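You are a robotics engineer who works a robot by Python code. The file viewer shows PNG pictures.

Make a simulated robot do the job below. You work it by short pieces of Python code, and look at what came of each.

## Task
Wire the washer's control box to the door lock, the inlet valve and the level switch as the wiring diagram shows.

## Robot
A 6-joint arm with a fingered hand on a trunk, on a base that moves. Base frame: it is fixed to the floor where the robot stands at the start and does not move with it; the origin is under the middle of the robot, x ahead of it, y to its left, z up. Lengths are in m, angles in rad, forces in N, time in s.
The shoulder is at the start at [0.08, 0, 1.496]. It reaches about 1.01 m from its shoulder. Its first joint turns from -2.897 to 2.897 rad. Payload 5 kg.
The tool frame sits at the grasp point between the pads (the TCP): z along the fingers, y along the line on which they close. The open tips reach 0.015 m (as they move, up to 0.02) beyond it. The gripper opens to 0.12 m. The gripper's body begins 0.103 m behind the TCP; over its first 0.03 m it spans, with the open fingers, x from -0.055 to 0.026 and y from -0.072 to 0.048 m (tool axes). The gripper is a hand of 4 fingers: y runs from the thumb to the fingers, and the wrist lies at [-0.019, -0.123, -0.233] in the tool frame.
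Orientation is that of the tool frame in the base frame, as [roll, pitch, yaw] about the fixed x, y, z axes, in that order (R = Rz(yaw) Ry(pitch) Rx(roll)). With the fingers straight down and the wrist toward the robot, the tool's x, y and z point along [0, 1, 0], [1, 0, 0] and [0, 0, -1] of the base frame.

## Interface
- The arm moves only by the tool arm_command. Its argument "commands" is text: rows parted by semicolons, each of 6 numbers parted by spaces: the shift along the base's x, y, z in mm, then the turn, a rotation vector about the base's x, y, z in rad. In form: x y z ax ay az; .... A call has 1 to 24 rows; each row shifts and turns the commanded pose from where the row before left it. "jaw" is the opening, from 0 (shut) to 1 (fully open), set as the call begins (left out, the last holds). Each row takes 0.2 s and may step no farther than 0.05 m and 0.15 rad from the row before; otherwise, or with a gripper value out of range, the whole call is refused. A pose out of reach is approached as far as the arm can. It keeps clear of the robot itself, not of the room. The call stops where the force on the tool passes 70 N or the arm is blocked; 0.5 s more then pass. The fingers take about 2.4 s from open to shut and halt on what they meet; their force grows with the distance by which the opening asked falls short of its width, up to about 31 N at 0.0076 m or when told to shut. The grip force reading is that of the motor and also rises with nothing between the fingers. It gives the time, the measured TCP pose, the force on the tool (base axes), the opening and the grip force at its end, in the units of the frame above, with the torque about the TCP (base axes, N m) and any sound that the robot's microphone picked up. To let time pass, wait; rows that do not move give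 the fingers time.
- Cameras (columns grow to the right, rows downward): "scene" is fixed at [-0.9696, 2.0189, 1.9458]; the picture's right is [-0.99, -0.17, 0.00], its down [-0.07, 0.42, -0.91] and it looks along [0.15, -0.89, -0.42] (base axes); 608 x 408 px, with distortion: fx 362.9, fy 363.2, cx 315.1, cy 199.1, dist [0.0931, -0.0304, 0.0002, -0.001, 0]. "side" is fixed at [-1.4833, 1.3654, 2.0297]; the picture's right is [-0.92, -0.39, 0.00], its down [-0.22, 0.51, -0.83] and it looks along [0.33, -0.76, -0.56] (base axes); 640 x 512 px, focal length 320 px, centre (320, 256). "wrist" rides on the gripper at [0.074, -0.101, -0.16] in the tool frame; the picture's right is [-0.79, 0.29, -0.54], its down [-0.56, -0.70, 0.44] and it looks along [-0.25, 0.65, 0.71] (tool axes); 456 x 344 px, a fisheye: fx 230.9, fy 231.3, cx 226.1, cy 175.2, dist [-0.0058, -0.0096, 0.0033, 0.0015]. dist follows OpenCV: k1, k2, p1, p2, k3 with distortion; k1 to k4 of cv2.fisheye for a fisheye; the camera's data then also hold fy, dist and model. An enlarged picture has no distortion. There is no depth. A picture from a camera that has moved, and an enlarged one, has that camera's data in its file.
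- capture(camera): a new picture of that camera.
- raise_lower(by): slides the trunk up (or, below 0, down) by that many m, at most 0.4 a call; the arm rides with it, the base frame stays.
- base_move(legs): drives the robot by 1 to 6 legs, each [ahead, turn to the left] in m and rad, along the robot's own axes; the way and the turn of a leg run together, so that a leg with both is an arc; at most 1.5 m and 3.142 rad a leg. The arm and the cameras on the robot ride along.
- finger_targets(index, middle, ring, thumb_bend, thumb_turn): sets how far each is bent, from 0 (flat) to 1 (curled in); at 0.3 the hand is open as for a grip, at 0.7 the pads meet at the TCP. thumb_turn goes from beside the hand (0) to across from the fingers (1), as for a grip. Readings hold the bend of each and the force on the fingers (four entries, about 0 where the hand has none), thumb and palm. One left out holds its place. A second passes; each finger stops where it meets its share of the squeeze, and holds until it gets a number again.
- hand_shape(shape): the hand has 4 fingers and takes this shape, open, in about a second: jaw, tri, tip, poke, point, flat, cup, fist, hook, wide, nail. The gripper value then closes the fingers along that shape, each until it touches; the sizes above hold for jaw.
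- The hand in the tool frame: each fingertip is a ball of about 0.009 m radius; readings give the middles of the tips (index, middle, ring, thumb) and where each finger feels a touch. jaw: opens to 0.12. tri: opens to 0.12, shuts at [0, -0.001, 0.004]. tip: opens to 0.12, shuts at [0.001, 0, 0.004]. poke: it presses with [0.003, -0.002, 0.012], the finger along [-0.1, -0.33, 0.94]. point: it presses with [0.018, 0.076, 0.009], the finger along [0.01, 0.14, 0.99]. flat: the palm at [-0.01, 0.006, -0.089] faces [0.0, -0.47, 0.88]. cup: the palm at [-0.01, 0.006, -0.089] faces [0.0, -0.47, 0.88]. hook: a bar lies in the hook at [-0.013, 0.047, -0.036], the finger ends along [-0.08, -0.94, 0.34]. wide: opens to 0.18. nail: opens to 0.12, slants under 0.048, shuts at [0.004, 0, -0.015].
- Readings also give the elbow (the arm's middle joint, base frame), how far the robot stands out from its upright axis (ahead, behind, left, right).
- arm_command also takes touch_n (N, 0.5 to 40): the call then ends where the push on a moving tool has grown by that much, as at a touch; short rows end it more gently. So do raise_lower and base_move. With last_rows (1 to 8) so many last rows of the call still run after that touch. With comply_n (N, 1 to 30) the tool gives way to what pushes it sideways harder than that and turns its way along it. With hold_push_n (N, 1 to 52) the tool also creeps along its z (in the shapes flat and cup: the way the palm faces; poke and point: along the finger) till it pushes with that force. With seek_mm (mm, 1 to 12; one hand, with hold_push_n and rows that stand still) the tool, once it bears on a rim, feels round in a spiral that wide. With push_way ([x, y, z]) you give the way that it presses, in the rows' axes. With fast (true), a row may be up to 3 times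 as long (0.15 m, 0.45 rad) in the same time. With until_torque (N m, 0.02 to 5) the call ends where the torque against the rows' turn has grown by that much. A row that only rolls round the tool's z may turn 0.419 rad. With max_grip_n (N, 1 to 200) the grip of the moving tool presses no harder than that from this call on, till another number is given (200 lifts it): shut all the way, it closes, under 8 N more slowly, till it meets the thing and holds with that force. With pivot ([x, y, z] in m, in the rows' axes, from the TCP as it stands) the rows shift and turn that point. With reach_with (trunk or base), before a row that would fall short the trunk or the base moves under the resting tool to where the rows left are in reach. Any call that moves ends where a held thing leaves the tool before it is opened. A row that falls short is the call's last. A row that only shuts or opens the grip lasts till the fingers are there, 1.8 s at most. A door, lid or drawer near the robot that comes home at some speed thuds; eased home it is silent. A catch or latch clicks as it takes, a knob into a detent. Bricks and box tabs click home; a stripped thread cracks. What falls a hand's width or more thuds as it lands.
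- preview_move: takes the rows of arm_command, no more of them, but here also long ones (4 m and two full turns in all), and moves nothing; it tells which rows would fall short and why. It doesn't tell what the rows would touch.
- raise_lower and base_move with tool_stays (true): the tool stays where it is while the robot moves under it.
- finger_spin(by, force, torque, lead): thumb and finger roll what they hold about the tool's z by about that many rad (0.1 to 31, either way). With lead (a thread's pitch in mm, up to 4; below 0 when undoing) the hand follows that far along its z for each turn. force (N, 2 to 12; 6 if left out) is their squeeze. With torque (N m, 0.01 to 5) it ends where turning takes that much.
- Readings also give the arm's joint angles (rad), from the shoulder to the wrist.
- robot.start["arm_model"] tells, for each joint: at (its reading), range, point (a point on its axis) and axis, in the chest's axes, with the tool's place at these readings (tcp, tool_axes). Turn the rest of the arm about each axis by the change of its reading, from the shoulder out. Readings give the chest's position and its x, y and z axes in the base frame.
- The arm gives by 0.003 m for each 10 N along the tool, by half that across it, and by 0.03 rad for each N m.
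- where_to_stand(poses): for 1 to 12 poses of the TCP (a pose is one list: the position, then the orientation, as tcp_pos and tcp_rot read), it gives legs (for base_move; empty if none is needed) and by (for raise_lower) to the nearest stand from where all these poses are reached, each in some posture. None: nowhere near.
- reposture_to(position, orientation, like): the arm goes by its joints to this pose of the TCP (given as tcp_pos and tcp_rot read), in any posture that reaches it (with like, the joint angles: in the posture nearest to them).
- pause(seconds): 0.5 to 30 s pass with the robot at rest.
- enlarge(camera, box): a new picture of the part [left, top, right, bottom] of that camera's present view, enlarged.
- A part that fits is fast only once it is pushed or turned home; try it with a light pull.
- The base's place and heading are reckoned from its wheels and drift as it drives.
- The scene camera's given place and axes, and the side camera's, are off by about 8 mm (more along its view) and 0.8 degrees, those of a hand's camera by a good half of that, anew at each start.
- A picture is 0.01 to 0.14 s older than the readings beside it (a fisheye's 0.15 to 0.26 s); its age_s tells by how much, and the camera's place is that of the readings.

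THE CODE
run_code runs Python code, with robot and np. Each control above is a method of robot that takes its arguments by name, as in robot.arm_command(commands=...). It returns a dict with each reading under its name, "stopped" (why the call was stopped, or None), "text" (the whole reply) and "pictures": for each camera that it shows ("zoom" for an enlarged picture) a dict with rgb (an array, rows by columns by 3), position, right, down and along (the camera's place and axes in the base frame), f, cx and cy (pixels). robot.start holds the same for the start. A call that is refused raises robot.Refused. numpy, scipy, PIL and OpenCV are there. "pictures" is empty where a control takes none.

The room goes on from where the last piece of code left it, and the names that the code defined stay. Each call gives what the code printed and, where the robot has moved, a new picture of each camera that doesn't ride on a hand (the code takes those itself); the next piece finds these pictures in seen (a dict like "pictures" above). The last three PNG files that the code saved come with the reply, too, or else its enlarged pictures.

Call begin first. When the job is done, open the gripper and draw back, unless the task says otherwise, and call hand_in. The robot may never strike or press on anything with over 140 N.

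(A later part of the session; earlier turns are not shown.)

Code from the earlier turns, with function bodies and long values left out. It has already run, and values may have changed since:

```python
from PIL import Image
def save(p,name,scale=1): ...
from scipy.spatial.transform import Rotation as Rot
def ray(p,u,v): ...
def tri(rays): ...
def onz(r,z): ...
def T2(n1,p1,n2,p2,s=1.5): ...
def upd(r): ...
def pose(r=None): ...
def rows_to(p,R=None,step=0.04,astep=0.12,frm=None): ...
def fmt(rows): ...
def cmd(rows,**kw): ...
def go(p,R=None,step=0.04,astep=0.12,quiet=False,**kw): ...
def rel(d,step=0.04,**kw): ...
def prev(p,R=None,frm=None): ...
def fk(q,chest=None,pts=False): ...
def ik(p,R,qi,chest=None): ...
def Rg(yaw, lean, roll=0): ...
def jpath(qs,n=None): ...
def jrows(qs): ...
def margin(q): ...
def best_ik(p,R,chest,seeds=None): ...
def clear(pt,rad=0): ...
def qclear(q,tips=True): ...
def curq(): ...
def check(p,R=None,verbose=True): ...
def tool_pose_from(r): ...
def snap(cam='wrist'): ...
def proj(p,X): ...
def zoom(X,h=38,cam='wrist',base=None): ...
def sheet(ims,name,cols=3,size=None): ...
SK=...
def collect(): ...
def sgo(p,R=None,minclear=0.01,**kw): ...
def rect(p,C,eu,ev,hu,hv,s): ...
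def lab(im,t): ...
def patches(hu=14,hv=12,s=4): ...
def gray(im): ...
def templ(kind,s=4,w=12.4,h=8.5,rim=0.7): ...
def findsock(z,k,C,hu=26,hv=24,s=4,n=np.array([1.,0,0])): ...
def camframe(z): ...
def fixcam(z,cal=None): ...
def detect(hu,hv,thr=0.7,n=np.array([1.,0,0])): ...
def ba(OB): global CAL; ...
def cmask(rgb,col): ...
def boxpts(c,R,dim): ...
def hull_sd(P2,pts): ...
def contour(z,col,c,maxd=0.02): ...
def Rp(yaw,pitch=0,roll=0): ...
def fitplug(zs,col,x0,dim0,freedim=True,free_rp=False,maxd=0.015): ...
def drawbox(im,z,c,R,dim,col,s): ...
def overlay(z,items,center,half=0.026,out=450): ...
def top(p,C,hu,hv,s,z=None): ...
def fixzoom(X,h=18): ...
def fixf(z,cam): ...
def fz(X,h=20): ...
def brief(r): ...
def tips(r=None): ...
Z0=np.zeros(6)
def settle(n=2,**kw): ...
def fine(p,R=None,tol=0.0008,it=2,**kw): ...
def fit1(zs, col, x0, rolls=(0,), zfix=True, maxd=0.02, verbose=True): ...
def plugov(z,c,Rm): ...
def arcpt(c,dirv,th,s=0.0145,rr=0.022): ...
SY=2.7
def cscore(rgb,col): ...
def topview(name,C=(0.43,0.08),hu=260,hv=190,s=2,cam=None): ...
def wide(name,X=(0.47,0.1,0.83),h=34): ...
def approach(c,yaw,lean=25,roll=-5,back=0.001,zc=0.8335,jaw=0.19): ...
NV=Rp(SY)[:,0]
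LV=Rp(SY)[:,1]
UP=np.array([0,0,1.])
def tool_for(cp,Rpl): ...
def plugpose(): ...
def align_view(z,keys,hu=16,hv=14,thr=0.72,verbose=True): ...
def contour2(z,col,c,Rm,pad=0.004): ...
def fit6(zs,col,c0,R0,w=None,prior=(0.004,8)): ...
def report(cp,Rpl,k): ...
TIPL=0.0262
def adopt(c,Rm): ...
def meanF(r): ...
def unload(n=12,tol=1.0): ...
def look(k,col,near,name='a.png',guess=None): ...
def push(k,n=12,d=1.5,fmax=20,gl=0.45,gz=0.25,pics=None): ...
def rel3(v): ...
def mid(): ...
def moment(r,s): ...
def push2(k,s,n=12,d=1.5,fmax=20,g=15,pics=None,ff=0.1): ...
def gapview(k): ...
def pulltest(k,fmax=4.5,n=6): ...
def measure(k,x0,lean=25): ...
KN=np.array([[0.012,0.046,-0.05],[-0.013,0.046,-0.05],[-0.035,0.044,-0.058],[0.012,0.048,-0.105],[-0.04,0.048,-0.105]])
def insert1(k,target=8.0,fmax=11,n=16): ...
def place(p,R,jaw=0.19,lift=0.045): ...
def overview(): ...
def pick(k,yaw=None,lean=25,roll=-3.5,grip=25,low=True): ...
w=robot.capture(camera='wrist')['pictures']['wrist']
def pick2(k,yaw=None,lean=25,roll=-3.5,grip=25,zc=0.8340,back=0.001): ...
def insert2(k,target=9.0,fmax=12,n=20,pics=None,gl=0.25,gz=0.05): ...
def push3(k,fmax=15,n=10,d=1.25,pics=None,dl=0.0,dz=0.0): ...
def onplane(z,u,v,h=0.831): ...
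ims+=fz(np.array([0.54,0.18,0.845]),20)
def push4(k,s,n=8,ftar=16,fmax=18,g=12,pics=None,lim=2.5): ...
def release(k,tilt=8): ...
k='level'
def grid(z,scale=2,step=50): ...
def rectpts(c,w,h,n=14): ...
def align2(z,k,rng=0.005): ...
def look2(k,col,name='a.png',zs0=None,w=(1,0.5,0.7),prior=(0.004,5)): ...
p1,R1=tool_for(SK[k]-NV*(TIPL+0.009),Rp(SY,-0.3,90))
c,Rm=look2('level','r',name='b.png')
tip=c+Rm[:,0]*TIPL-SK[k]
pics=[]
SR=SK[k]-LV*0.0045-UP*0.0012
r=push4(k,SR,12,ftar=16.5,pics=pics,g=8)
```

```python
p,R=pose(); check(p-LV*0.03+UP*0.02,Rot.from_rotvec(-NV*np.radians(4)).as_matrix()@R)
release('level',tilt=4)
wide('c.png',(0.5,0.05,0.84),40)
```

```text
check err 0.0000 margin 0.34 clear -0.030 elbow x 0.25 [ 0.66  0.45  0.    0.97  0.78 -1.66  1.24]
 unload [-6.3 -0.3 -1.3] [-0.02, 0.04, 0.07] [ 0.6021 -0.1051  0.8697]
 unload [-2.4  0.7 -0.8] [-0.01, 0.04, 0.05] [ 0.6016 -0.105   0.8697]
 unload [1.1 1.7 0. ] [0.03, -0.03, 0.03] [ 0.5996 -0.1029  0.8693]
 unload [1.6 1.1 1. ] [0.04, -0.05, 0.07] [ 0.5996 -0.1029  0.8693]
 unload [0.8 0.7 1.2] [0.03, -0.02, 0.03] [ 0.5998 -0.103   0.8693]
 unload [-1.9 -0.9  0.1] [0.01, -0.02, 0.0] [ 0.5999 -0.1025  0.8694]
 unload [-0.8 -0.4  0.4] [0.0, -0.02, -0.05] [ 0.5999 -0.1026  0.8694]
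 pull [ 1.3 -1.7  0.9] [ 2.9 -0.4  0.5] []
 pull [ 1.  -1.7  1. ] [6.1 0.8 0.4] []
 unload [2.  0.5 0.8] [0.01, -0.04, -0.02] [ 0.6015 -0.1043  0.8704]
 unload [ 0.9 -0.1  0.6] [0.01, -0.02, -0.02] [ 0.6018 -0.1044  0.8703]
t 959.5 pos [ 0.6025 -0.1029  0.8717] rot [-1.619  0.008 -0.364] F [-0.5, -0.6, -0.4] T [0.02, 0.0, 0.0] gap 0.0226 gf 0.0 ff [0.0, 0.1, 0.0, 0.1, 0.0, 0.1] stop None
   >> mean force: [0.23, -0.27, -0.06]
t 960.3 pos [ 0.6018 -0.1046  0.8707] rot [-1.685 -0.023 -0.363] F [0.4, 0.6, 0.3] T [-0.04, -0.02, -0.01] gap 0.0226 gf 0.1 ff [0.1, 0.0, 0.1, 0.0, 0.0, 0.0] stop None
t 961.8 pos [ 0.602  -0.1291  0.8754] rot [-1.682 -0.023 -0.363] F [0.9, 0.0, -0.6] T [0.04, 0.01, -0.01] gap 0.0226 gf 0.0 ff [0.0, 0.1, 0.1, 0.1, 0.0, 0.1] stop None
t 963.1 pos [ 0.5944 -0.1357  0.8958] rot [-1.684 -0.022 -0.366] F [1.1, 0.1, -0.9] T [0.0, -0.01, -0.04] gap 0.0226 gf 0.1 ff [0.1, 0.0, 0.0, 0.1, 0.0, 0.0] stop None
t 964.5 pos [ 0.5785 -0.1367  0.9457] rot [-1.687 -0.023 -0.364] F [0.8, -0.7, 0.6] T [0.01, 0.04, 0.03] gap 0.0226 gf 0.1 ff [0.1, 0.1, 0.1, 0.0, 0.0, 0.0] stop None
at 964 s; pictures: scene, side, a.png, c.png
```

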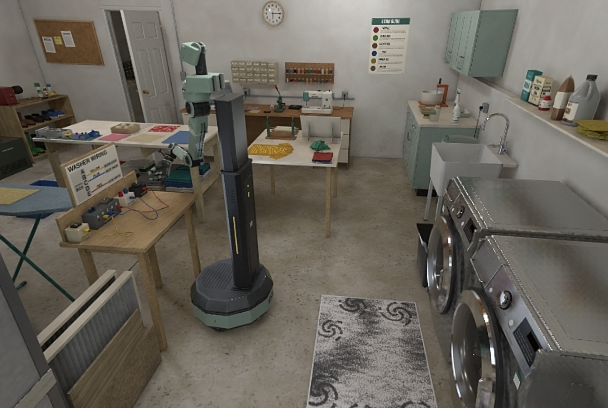

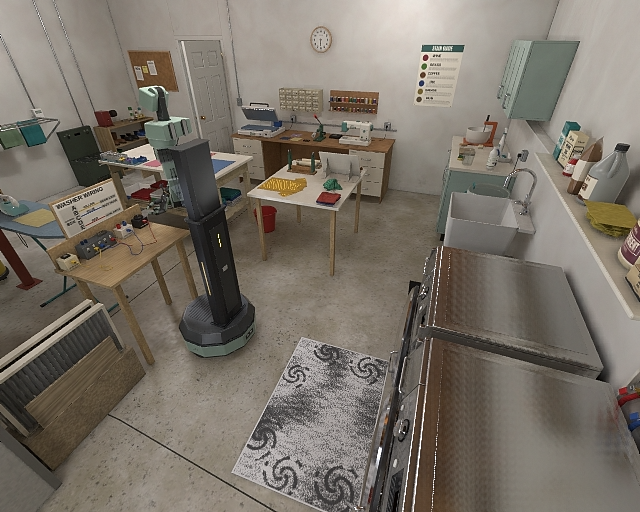

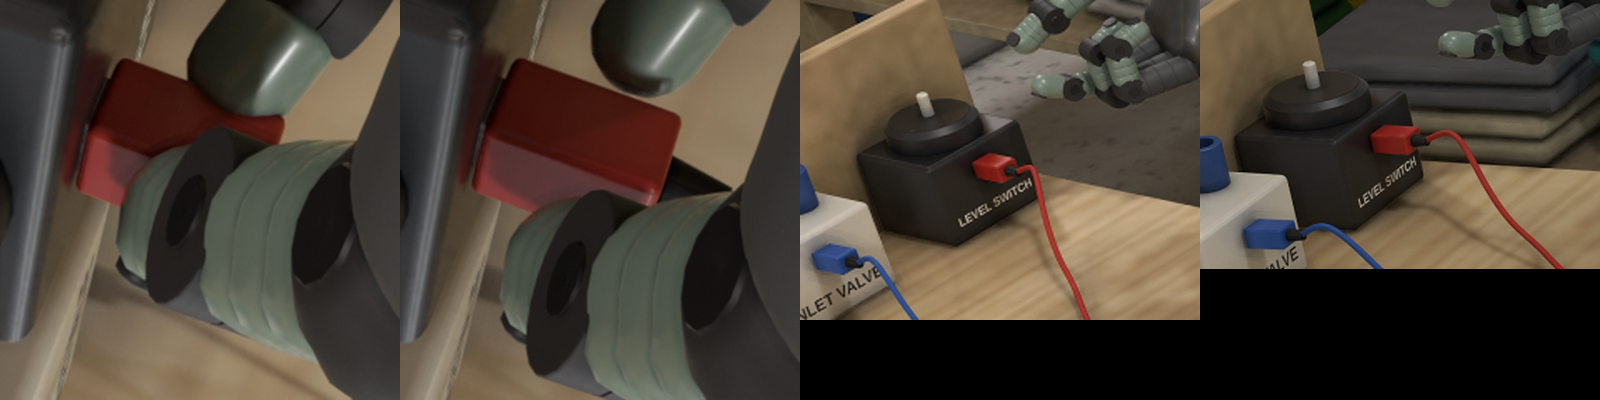

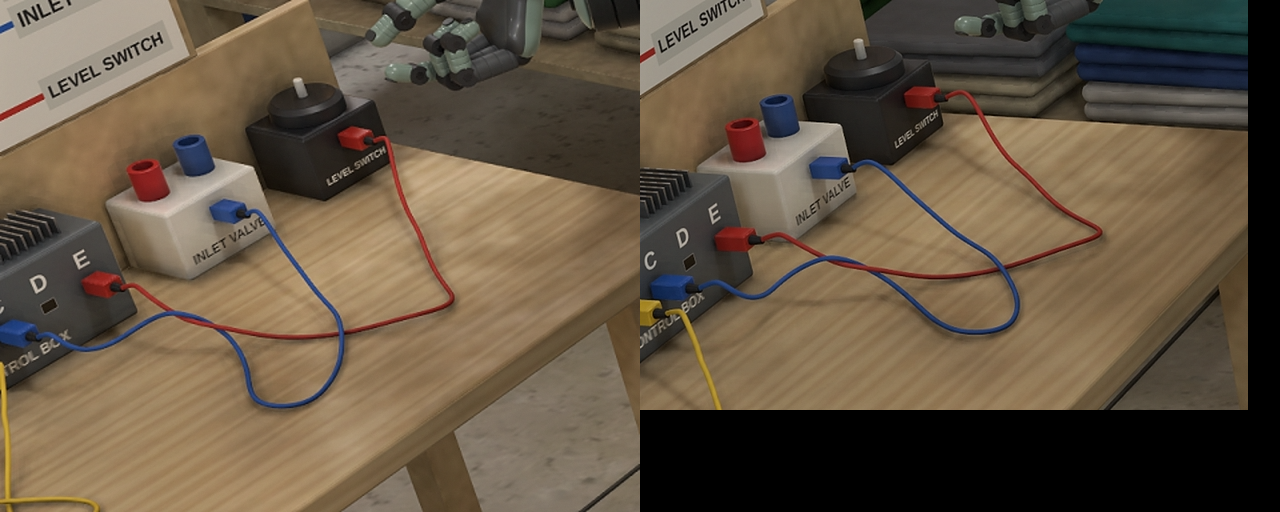

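```python
sgo([0.52,-0.12,0.99],quiet=True,minclear=-0.03)
sgo([0.47,-0.06,1.0],Rg(0,15,0),quiet=True)
r=upd(robot.raise_lower(by=0.075)); 
sgo([0.42,-0.05,1.10],Rg(0,10,0),quiet=True)
r=settle(12,jaw=1.0,max_grip_n=200); brief(r)
r=upd(robot.pause(seconds=3)); brief(r)
wide('a.png',(0.58,0.2,0.98),62)
ims=[]
for kk in ['door','C','valve','level']:
    ims+=fz(SK[kk]-NV*0.016,13)
sheet(ims,'b.png',4,400)
w=snap(); Image.fromarray(w['rgb']).resize((912,688),Image.LANCZOS).save('c.png')
```

```text
Traceback (most recent call last):
  File "code148", line 5, in <module>
    sgo([0.42,-0.05,1.10],Rg(0,10,0),quiet=True)
    ~~~^^^^^^^^^^^^^^^^^^^^^^^^^^^^^^^^^^^^^^^^^
  File "code15", line 6, in sgo
    if me>2e-3 or mc<minclear: raise Exception('unsafe %.4f %.2f %.3f %s'%(me,mm,mc,q))
                               ^^^^^^^^^^^^^^^^^^^^^^^^^^^^^^^^^^^^^^^^^^^^^^^^^^^^^^^^
Exception: unsafe 0.0195 0.00 0.142 [-0.2359 -0.1475  0.      2.3453 -0.764  -2.0071  1.4453]
at 970 s; pictures: scene, side
```

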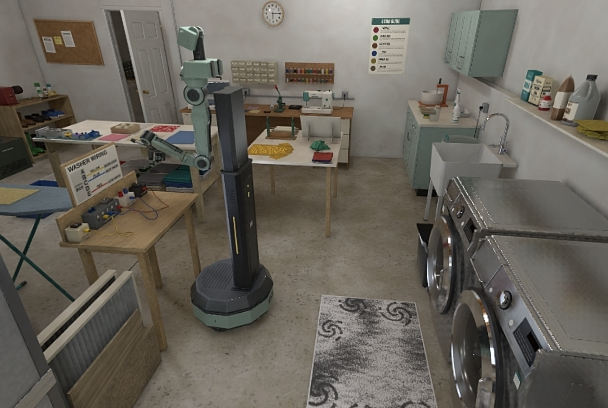

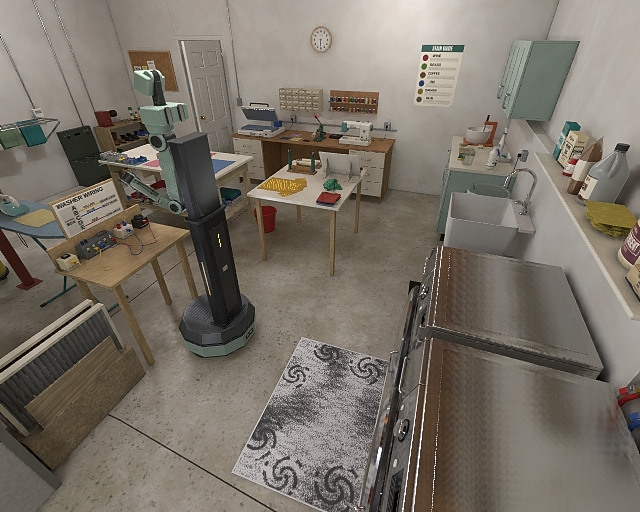

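```python
r=settle(12,jaw=1.0,max_grip_n=200); brief(r)
r=upd(robot.pause(seconds=3)); brief(r)
wide('a.png',(0.58,0.2,0.98),62)
ims=[]
for kk in ['door','C','valve','level']:
    ims+=fz(SK[kk]-NV*0.016,13)
sheet(ims,'b.png',4,400)
sheet(fz(np.array([0.66,0.22,1.1]),36),'c.png',2)
```

```text
t 977.3 pos [ 0.4732 -0.058   1.0744] rot [-3.138 -0.257 -0.002] F [0.6, 0.4, 0.1] T [0.03, -0.01, 0.02] gap 0.1105 gf 0.1 ff [0.0, 0.0, 0.1, 0.0, 0.0, 0.0] stop None
   >> mean force: [-0.01, -0.04, 0.11]
t 980.5 pos [ 0.4732 -0.058   1.0744] rot [-3.138 -0.257 -0.002] F [0.3, 0.7, 0.0] T [-0.01, 0.01, 0.04] gap 0.1105 gf 0.0 ff [0.0, 0.1, 0.1, 0.1, 0.1, 0.0] stop None
   >> mean force: [-0.15, -0.04, -0.07]
at 985 s; pictures: scene, side, a.png, b.png, c.png
```

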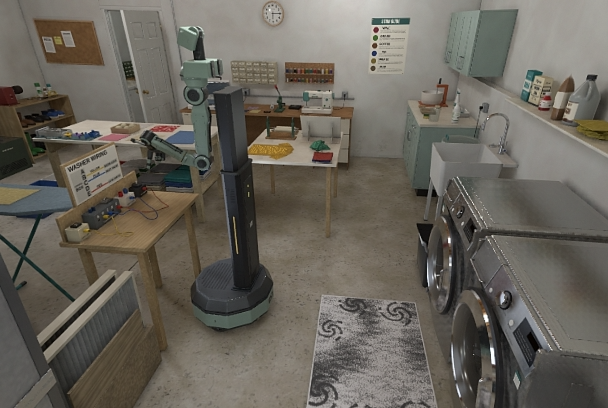

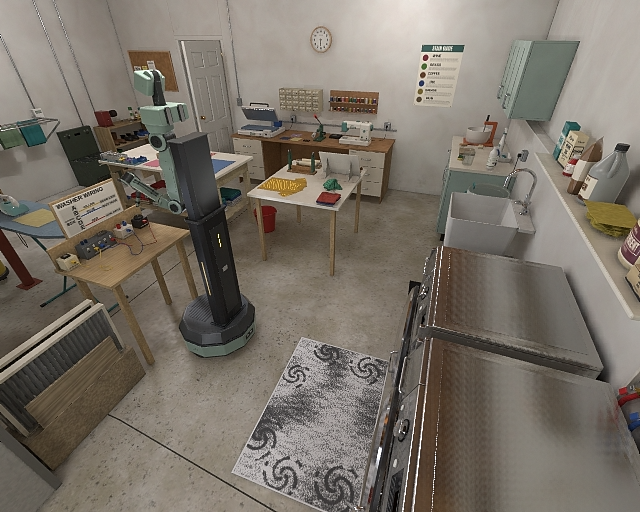

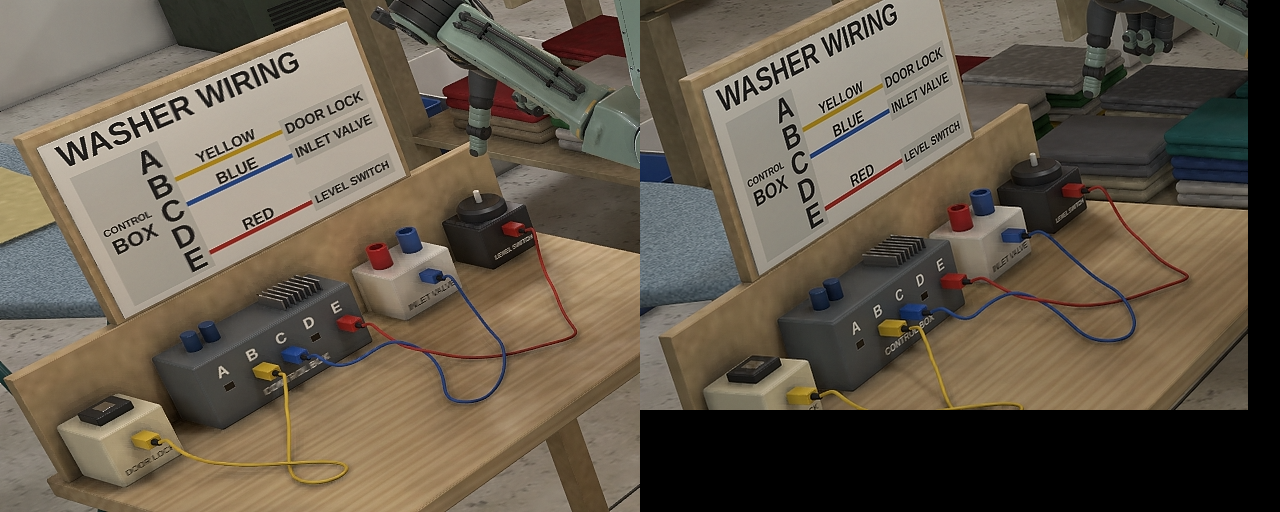

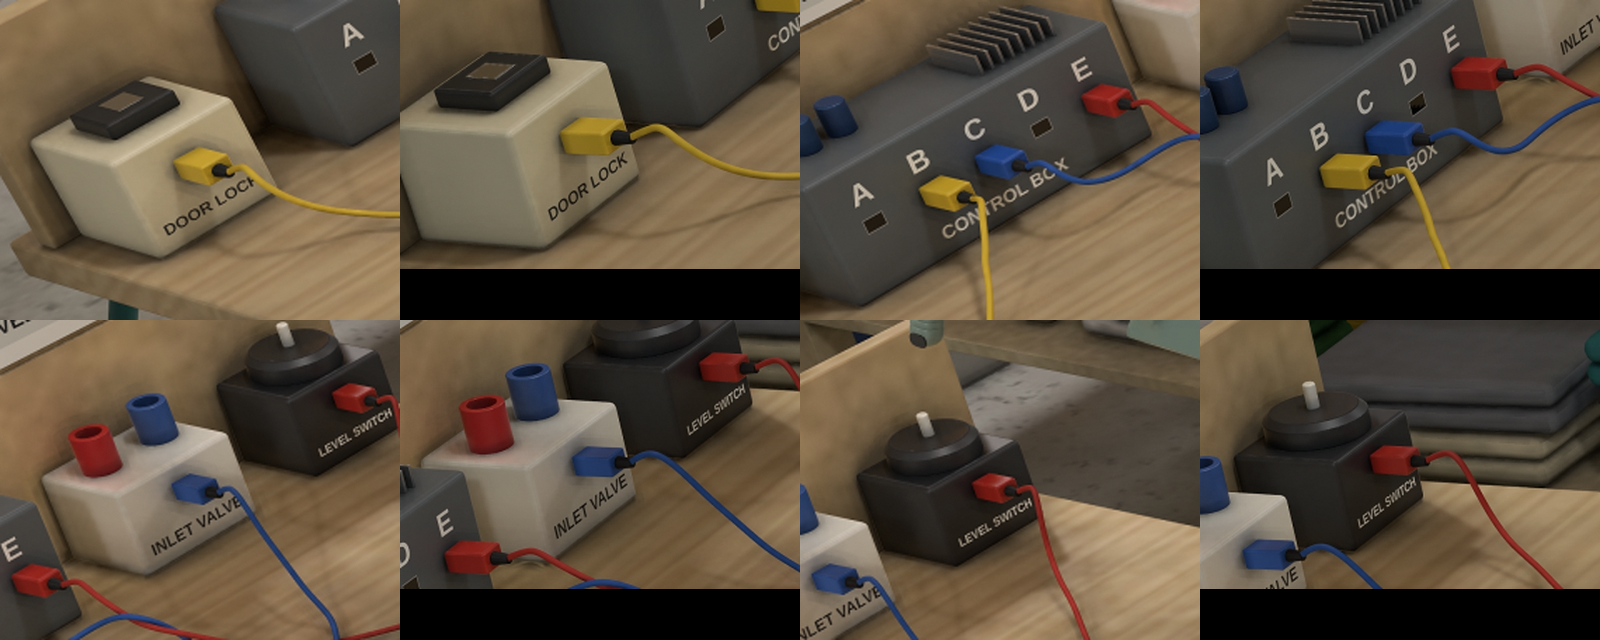

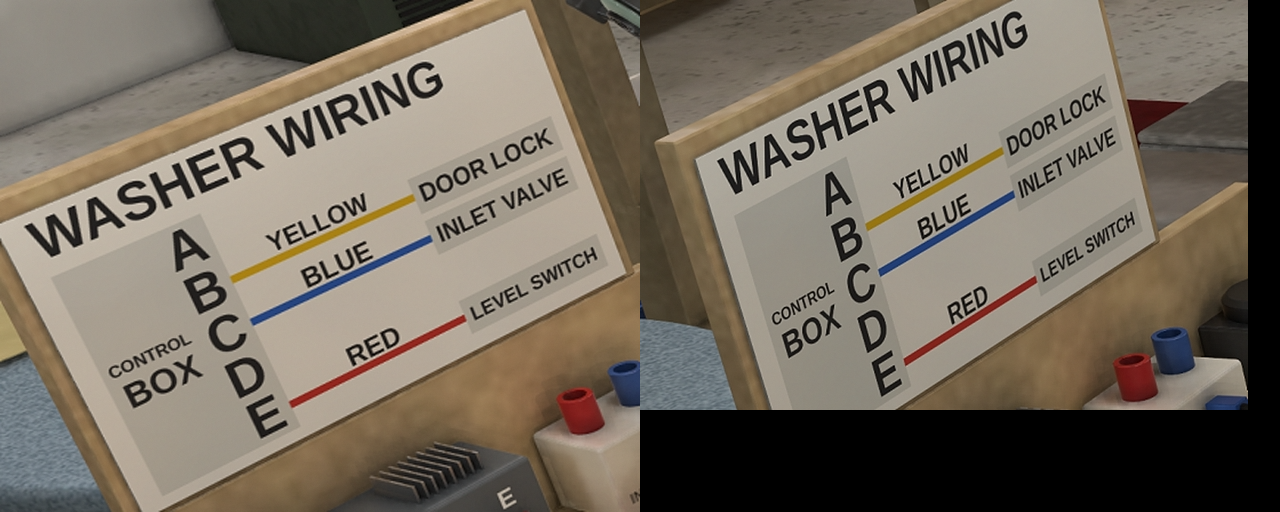

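Request:
hand_in()

```text
Handed in.
```

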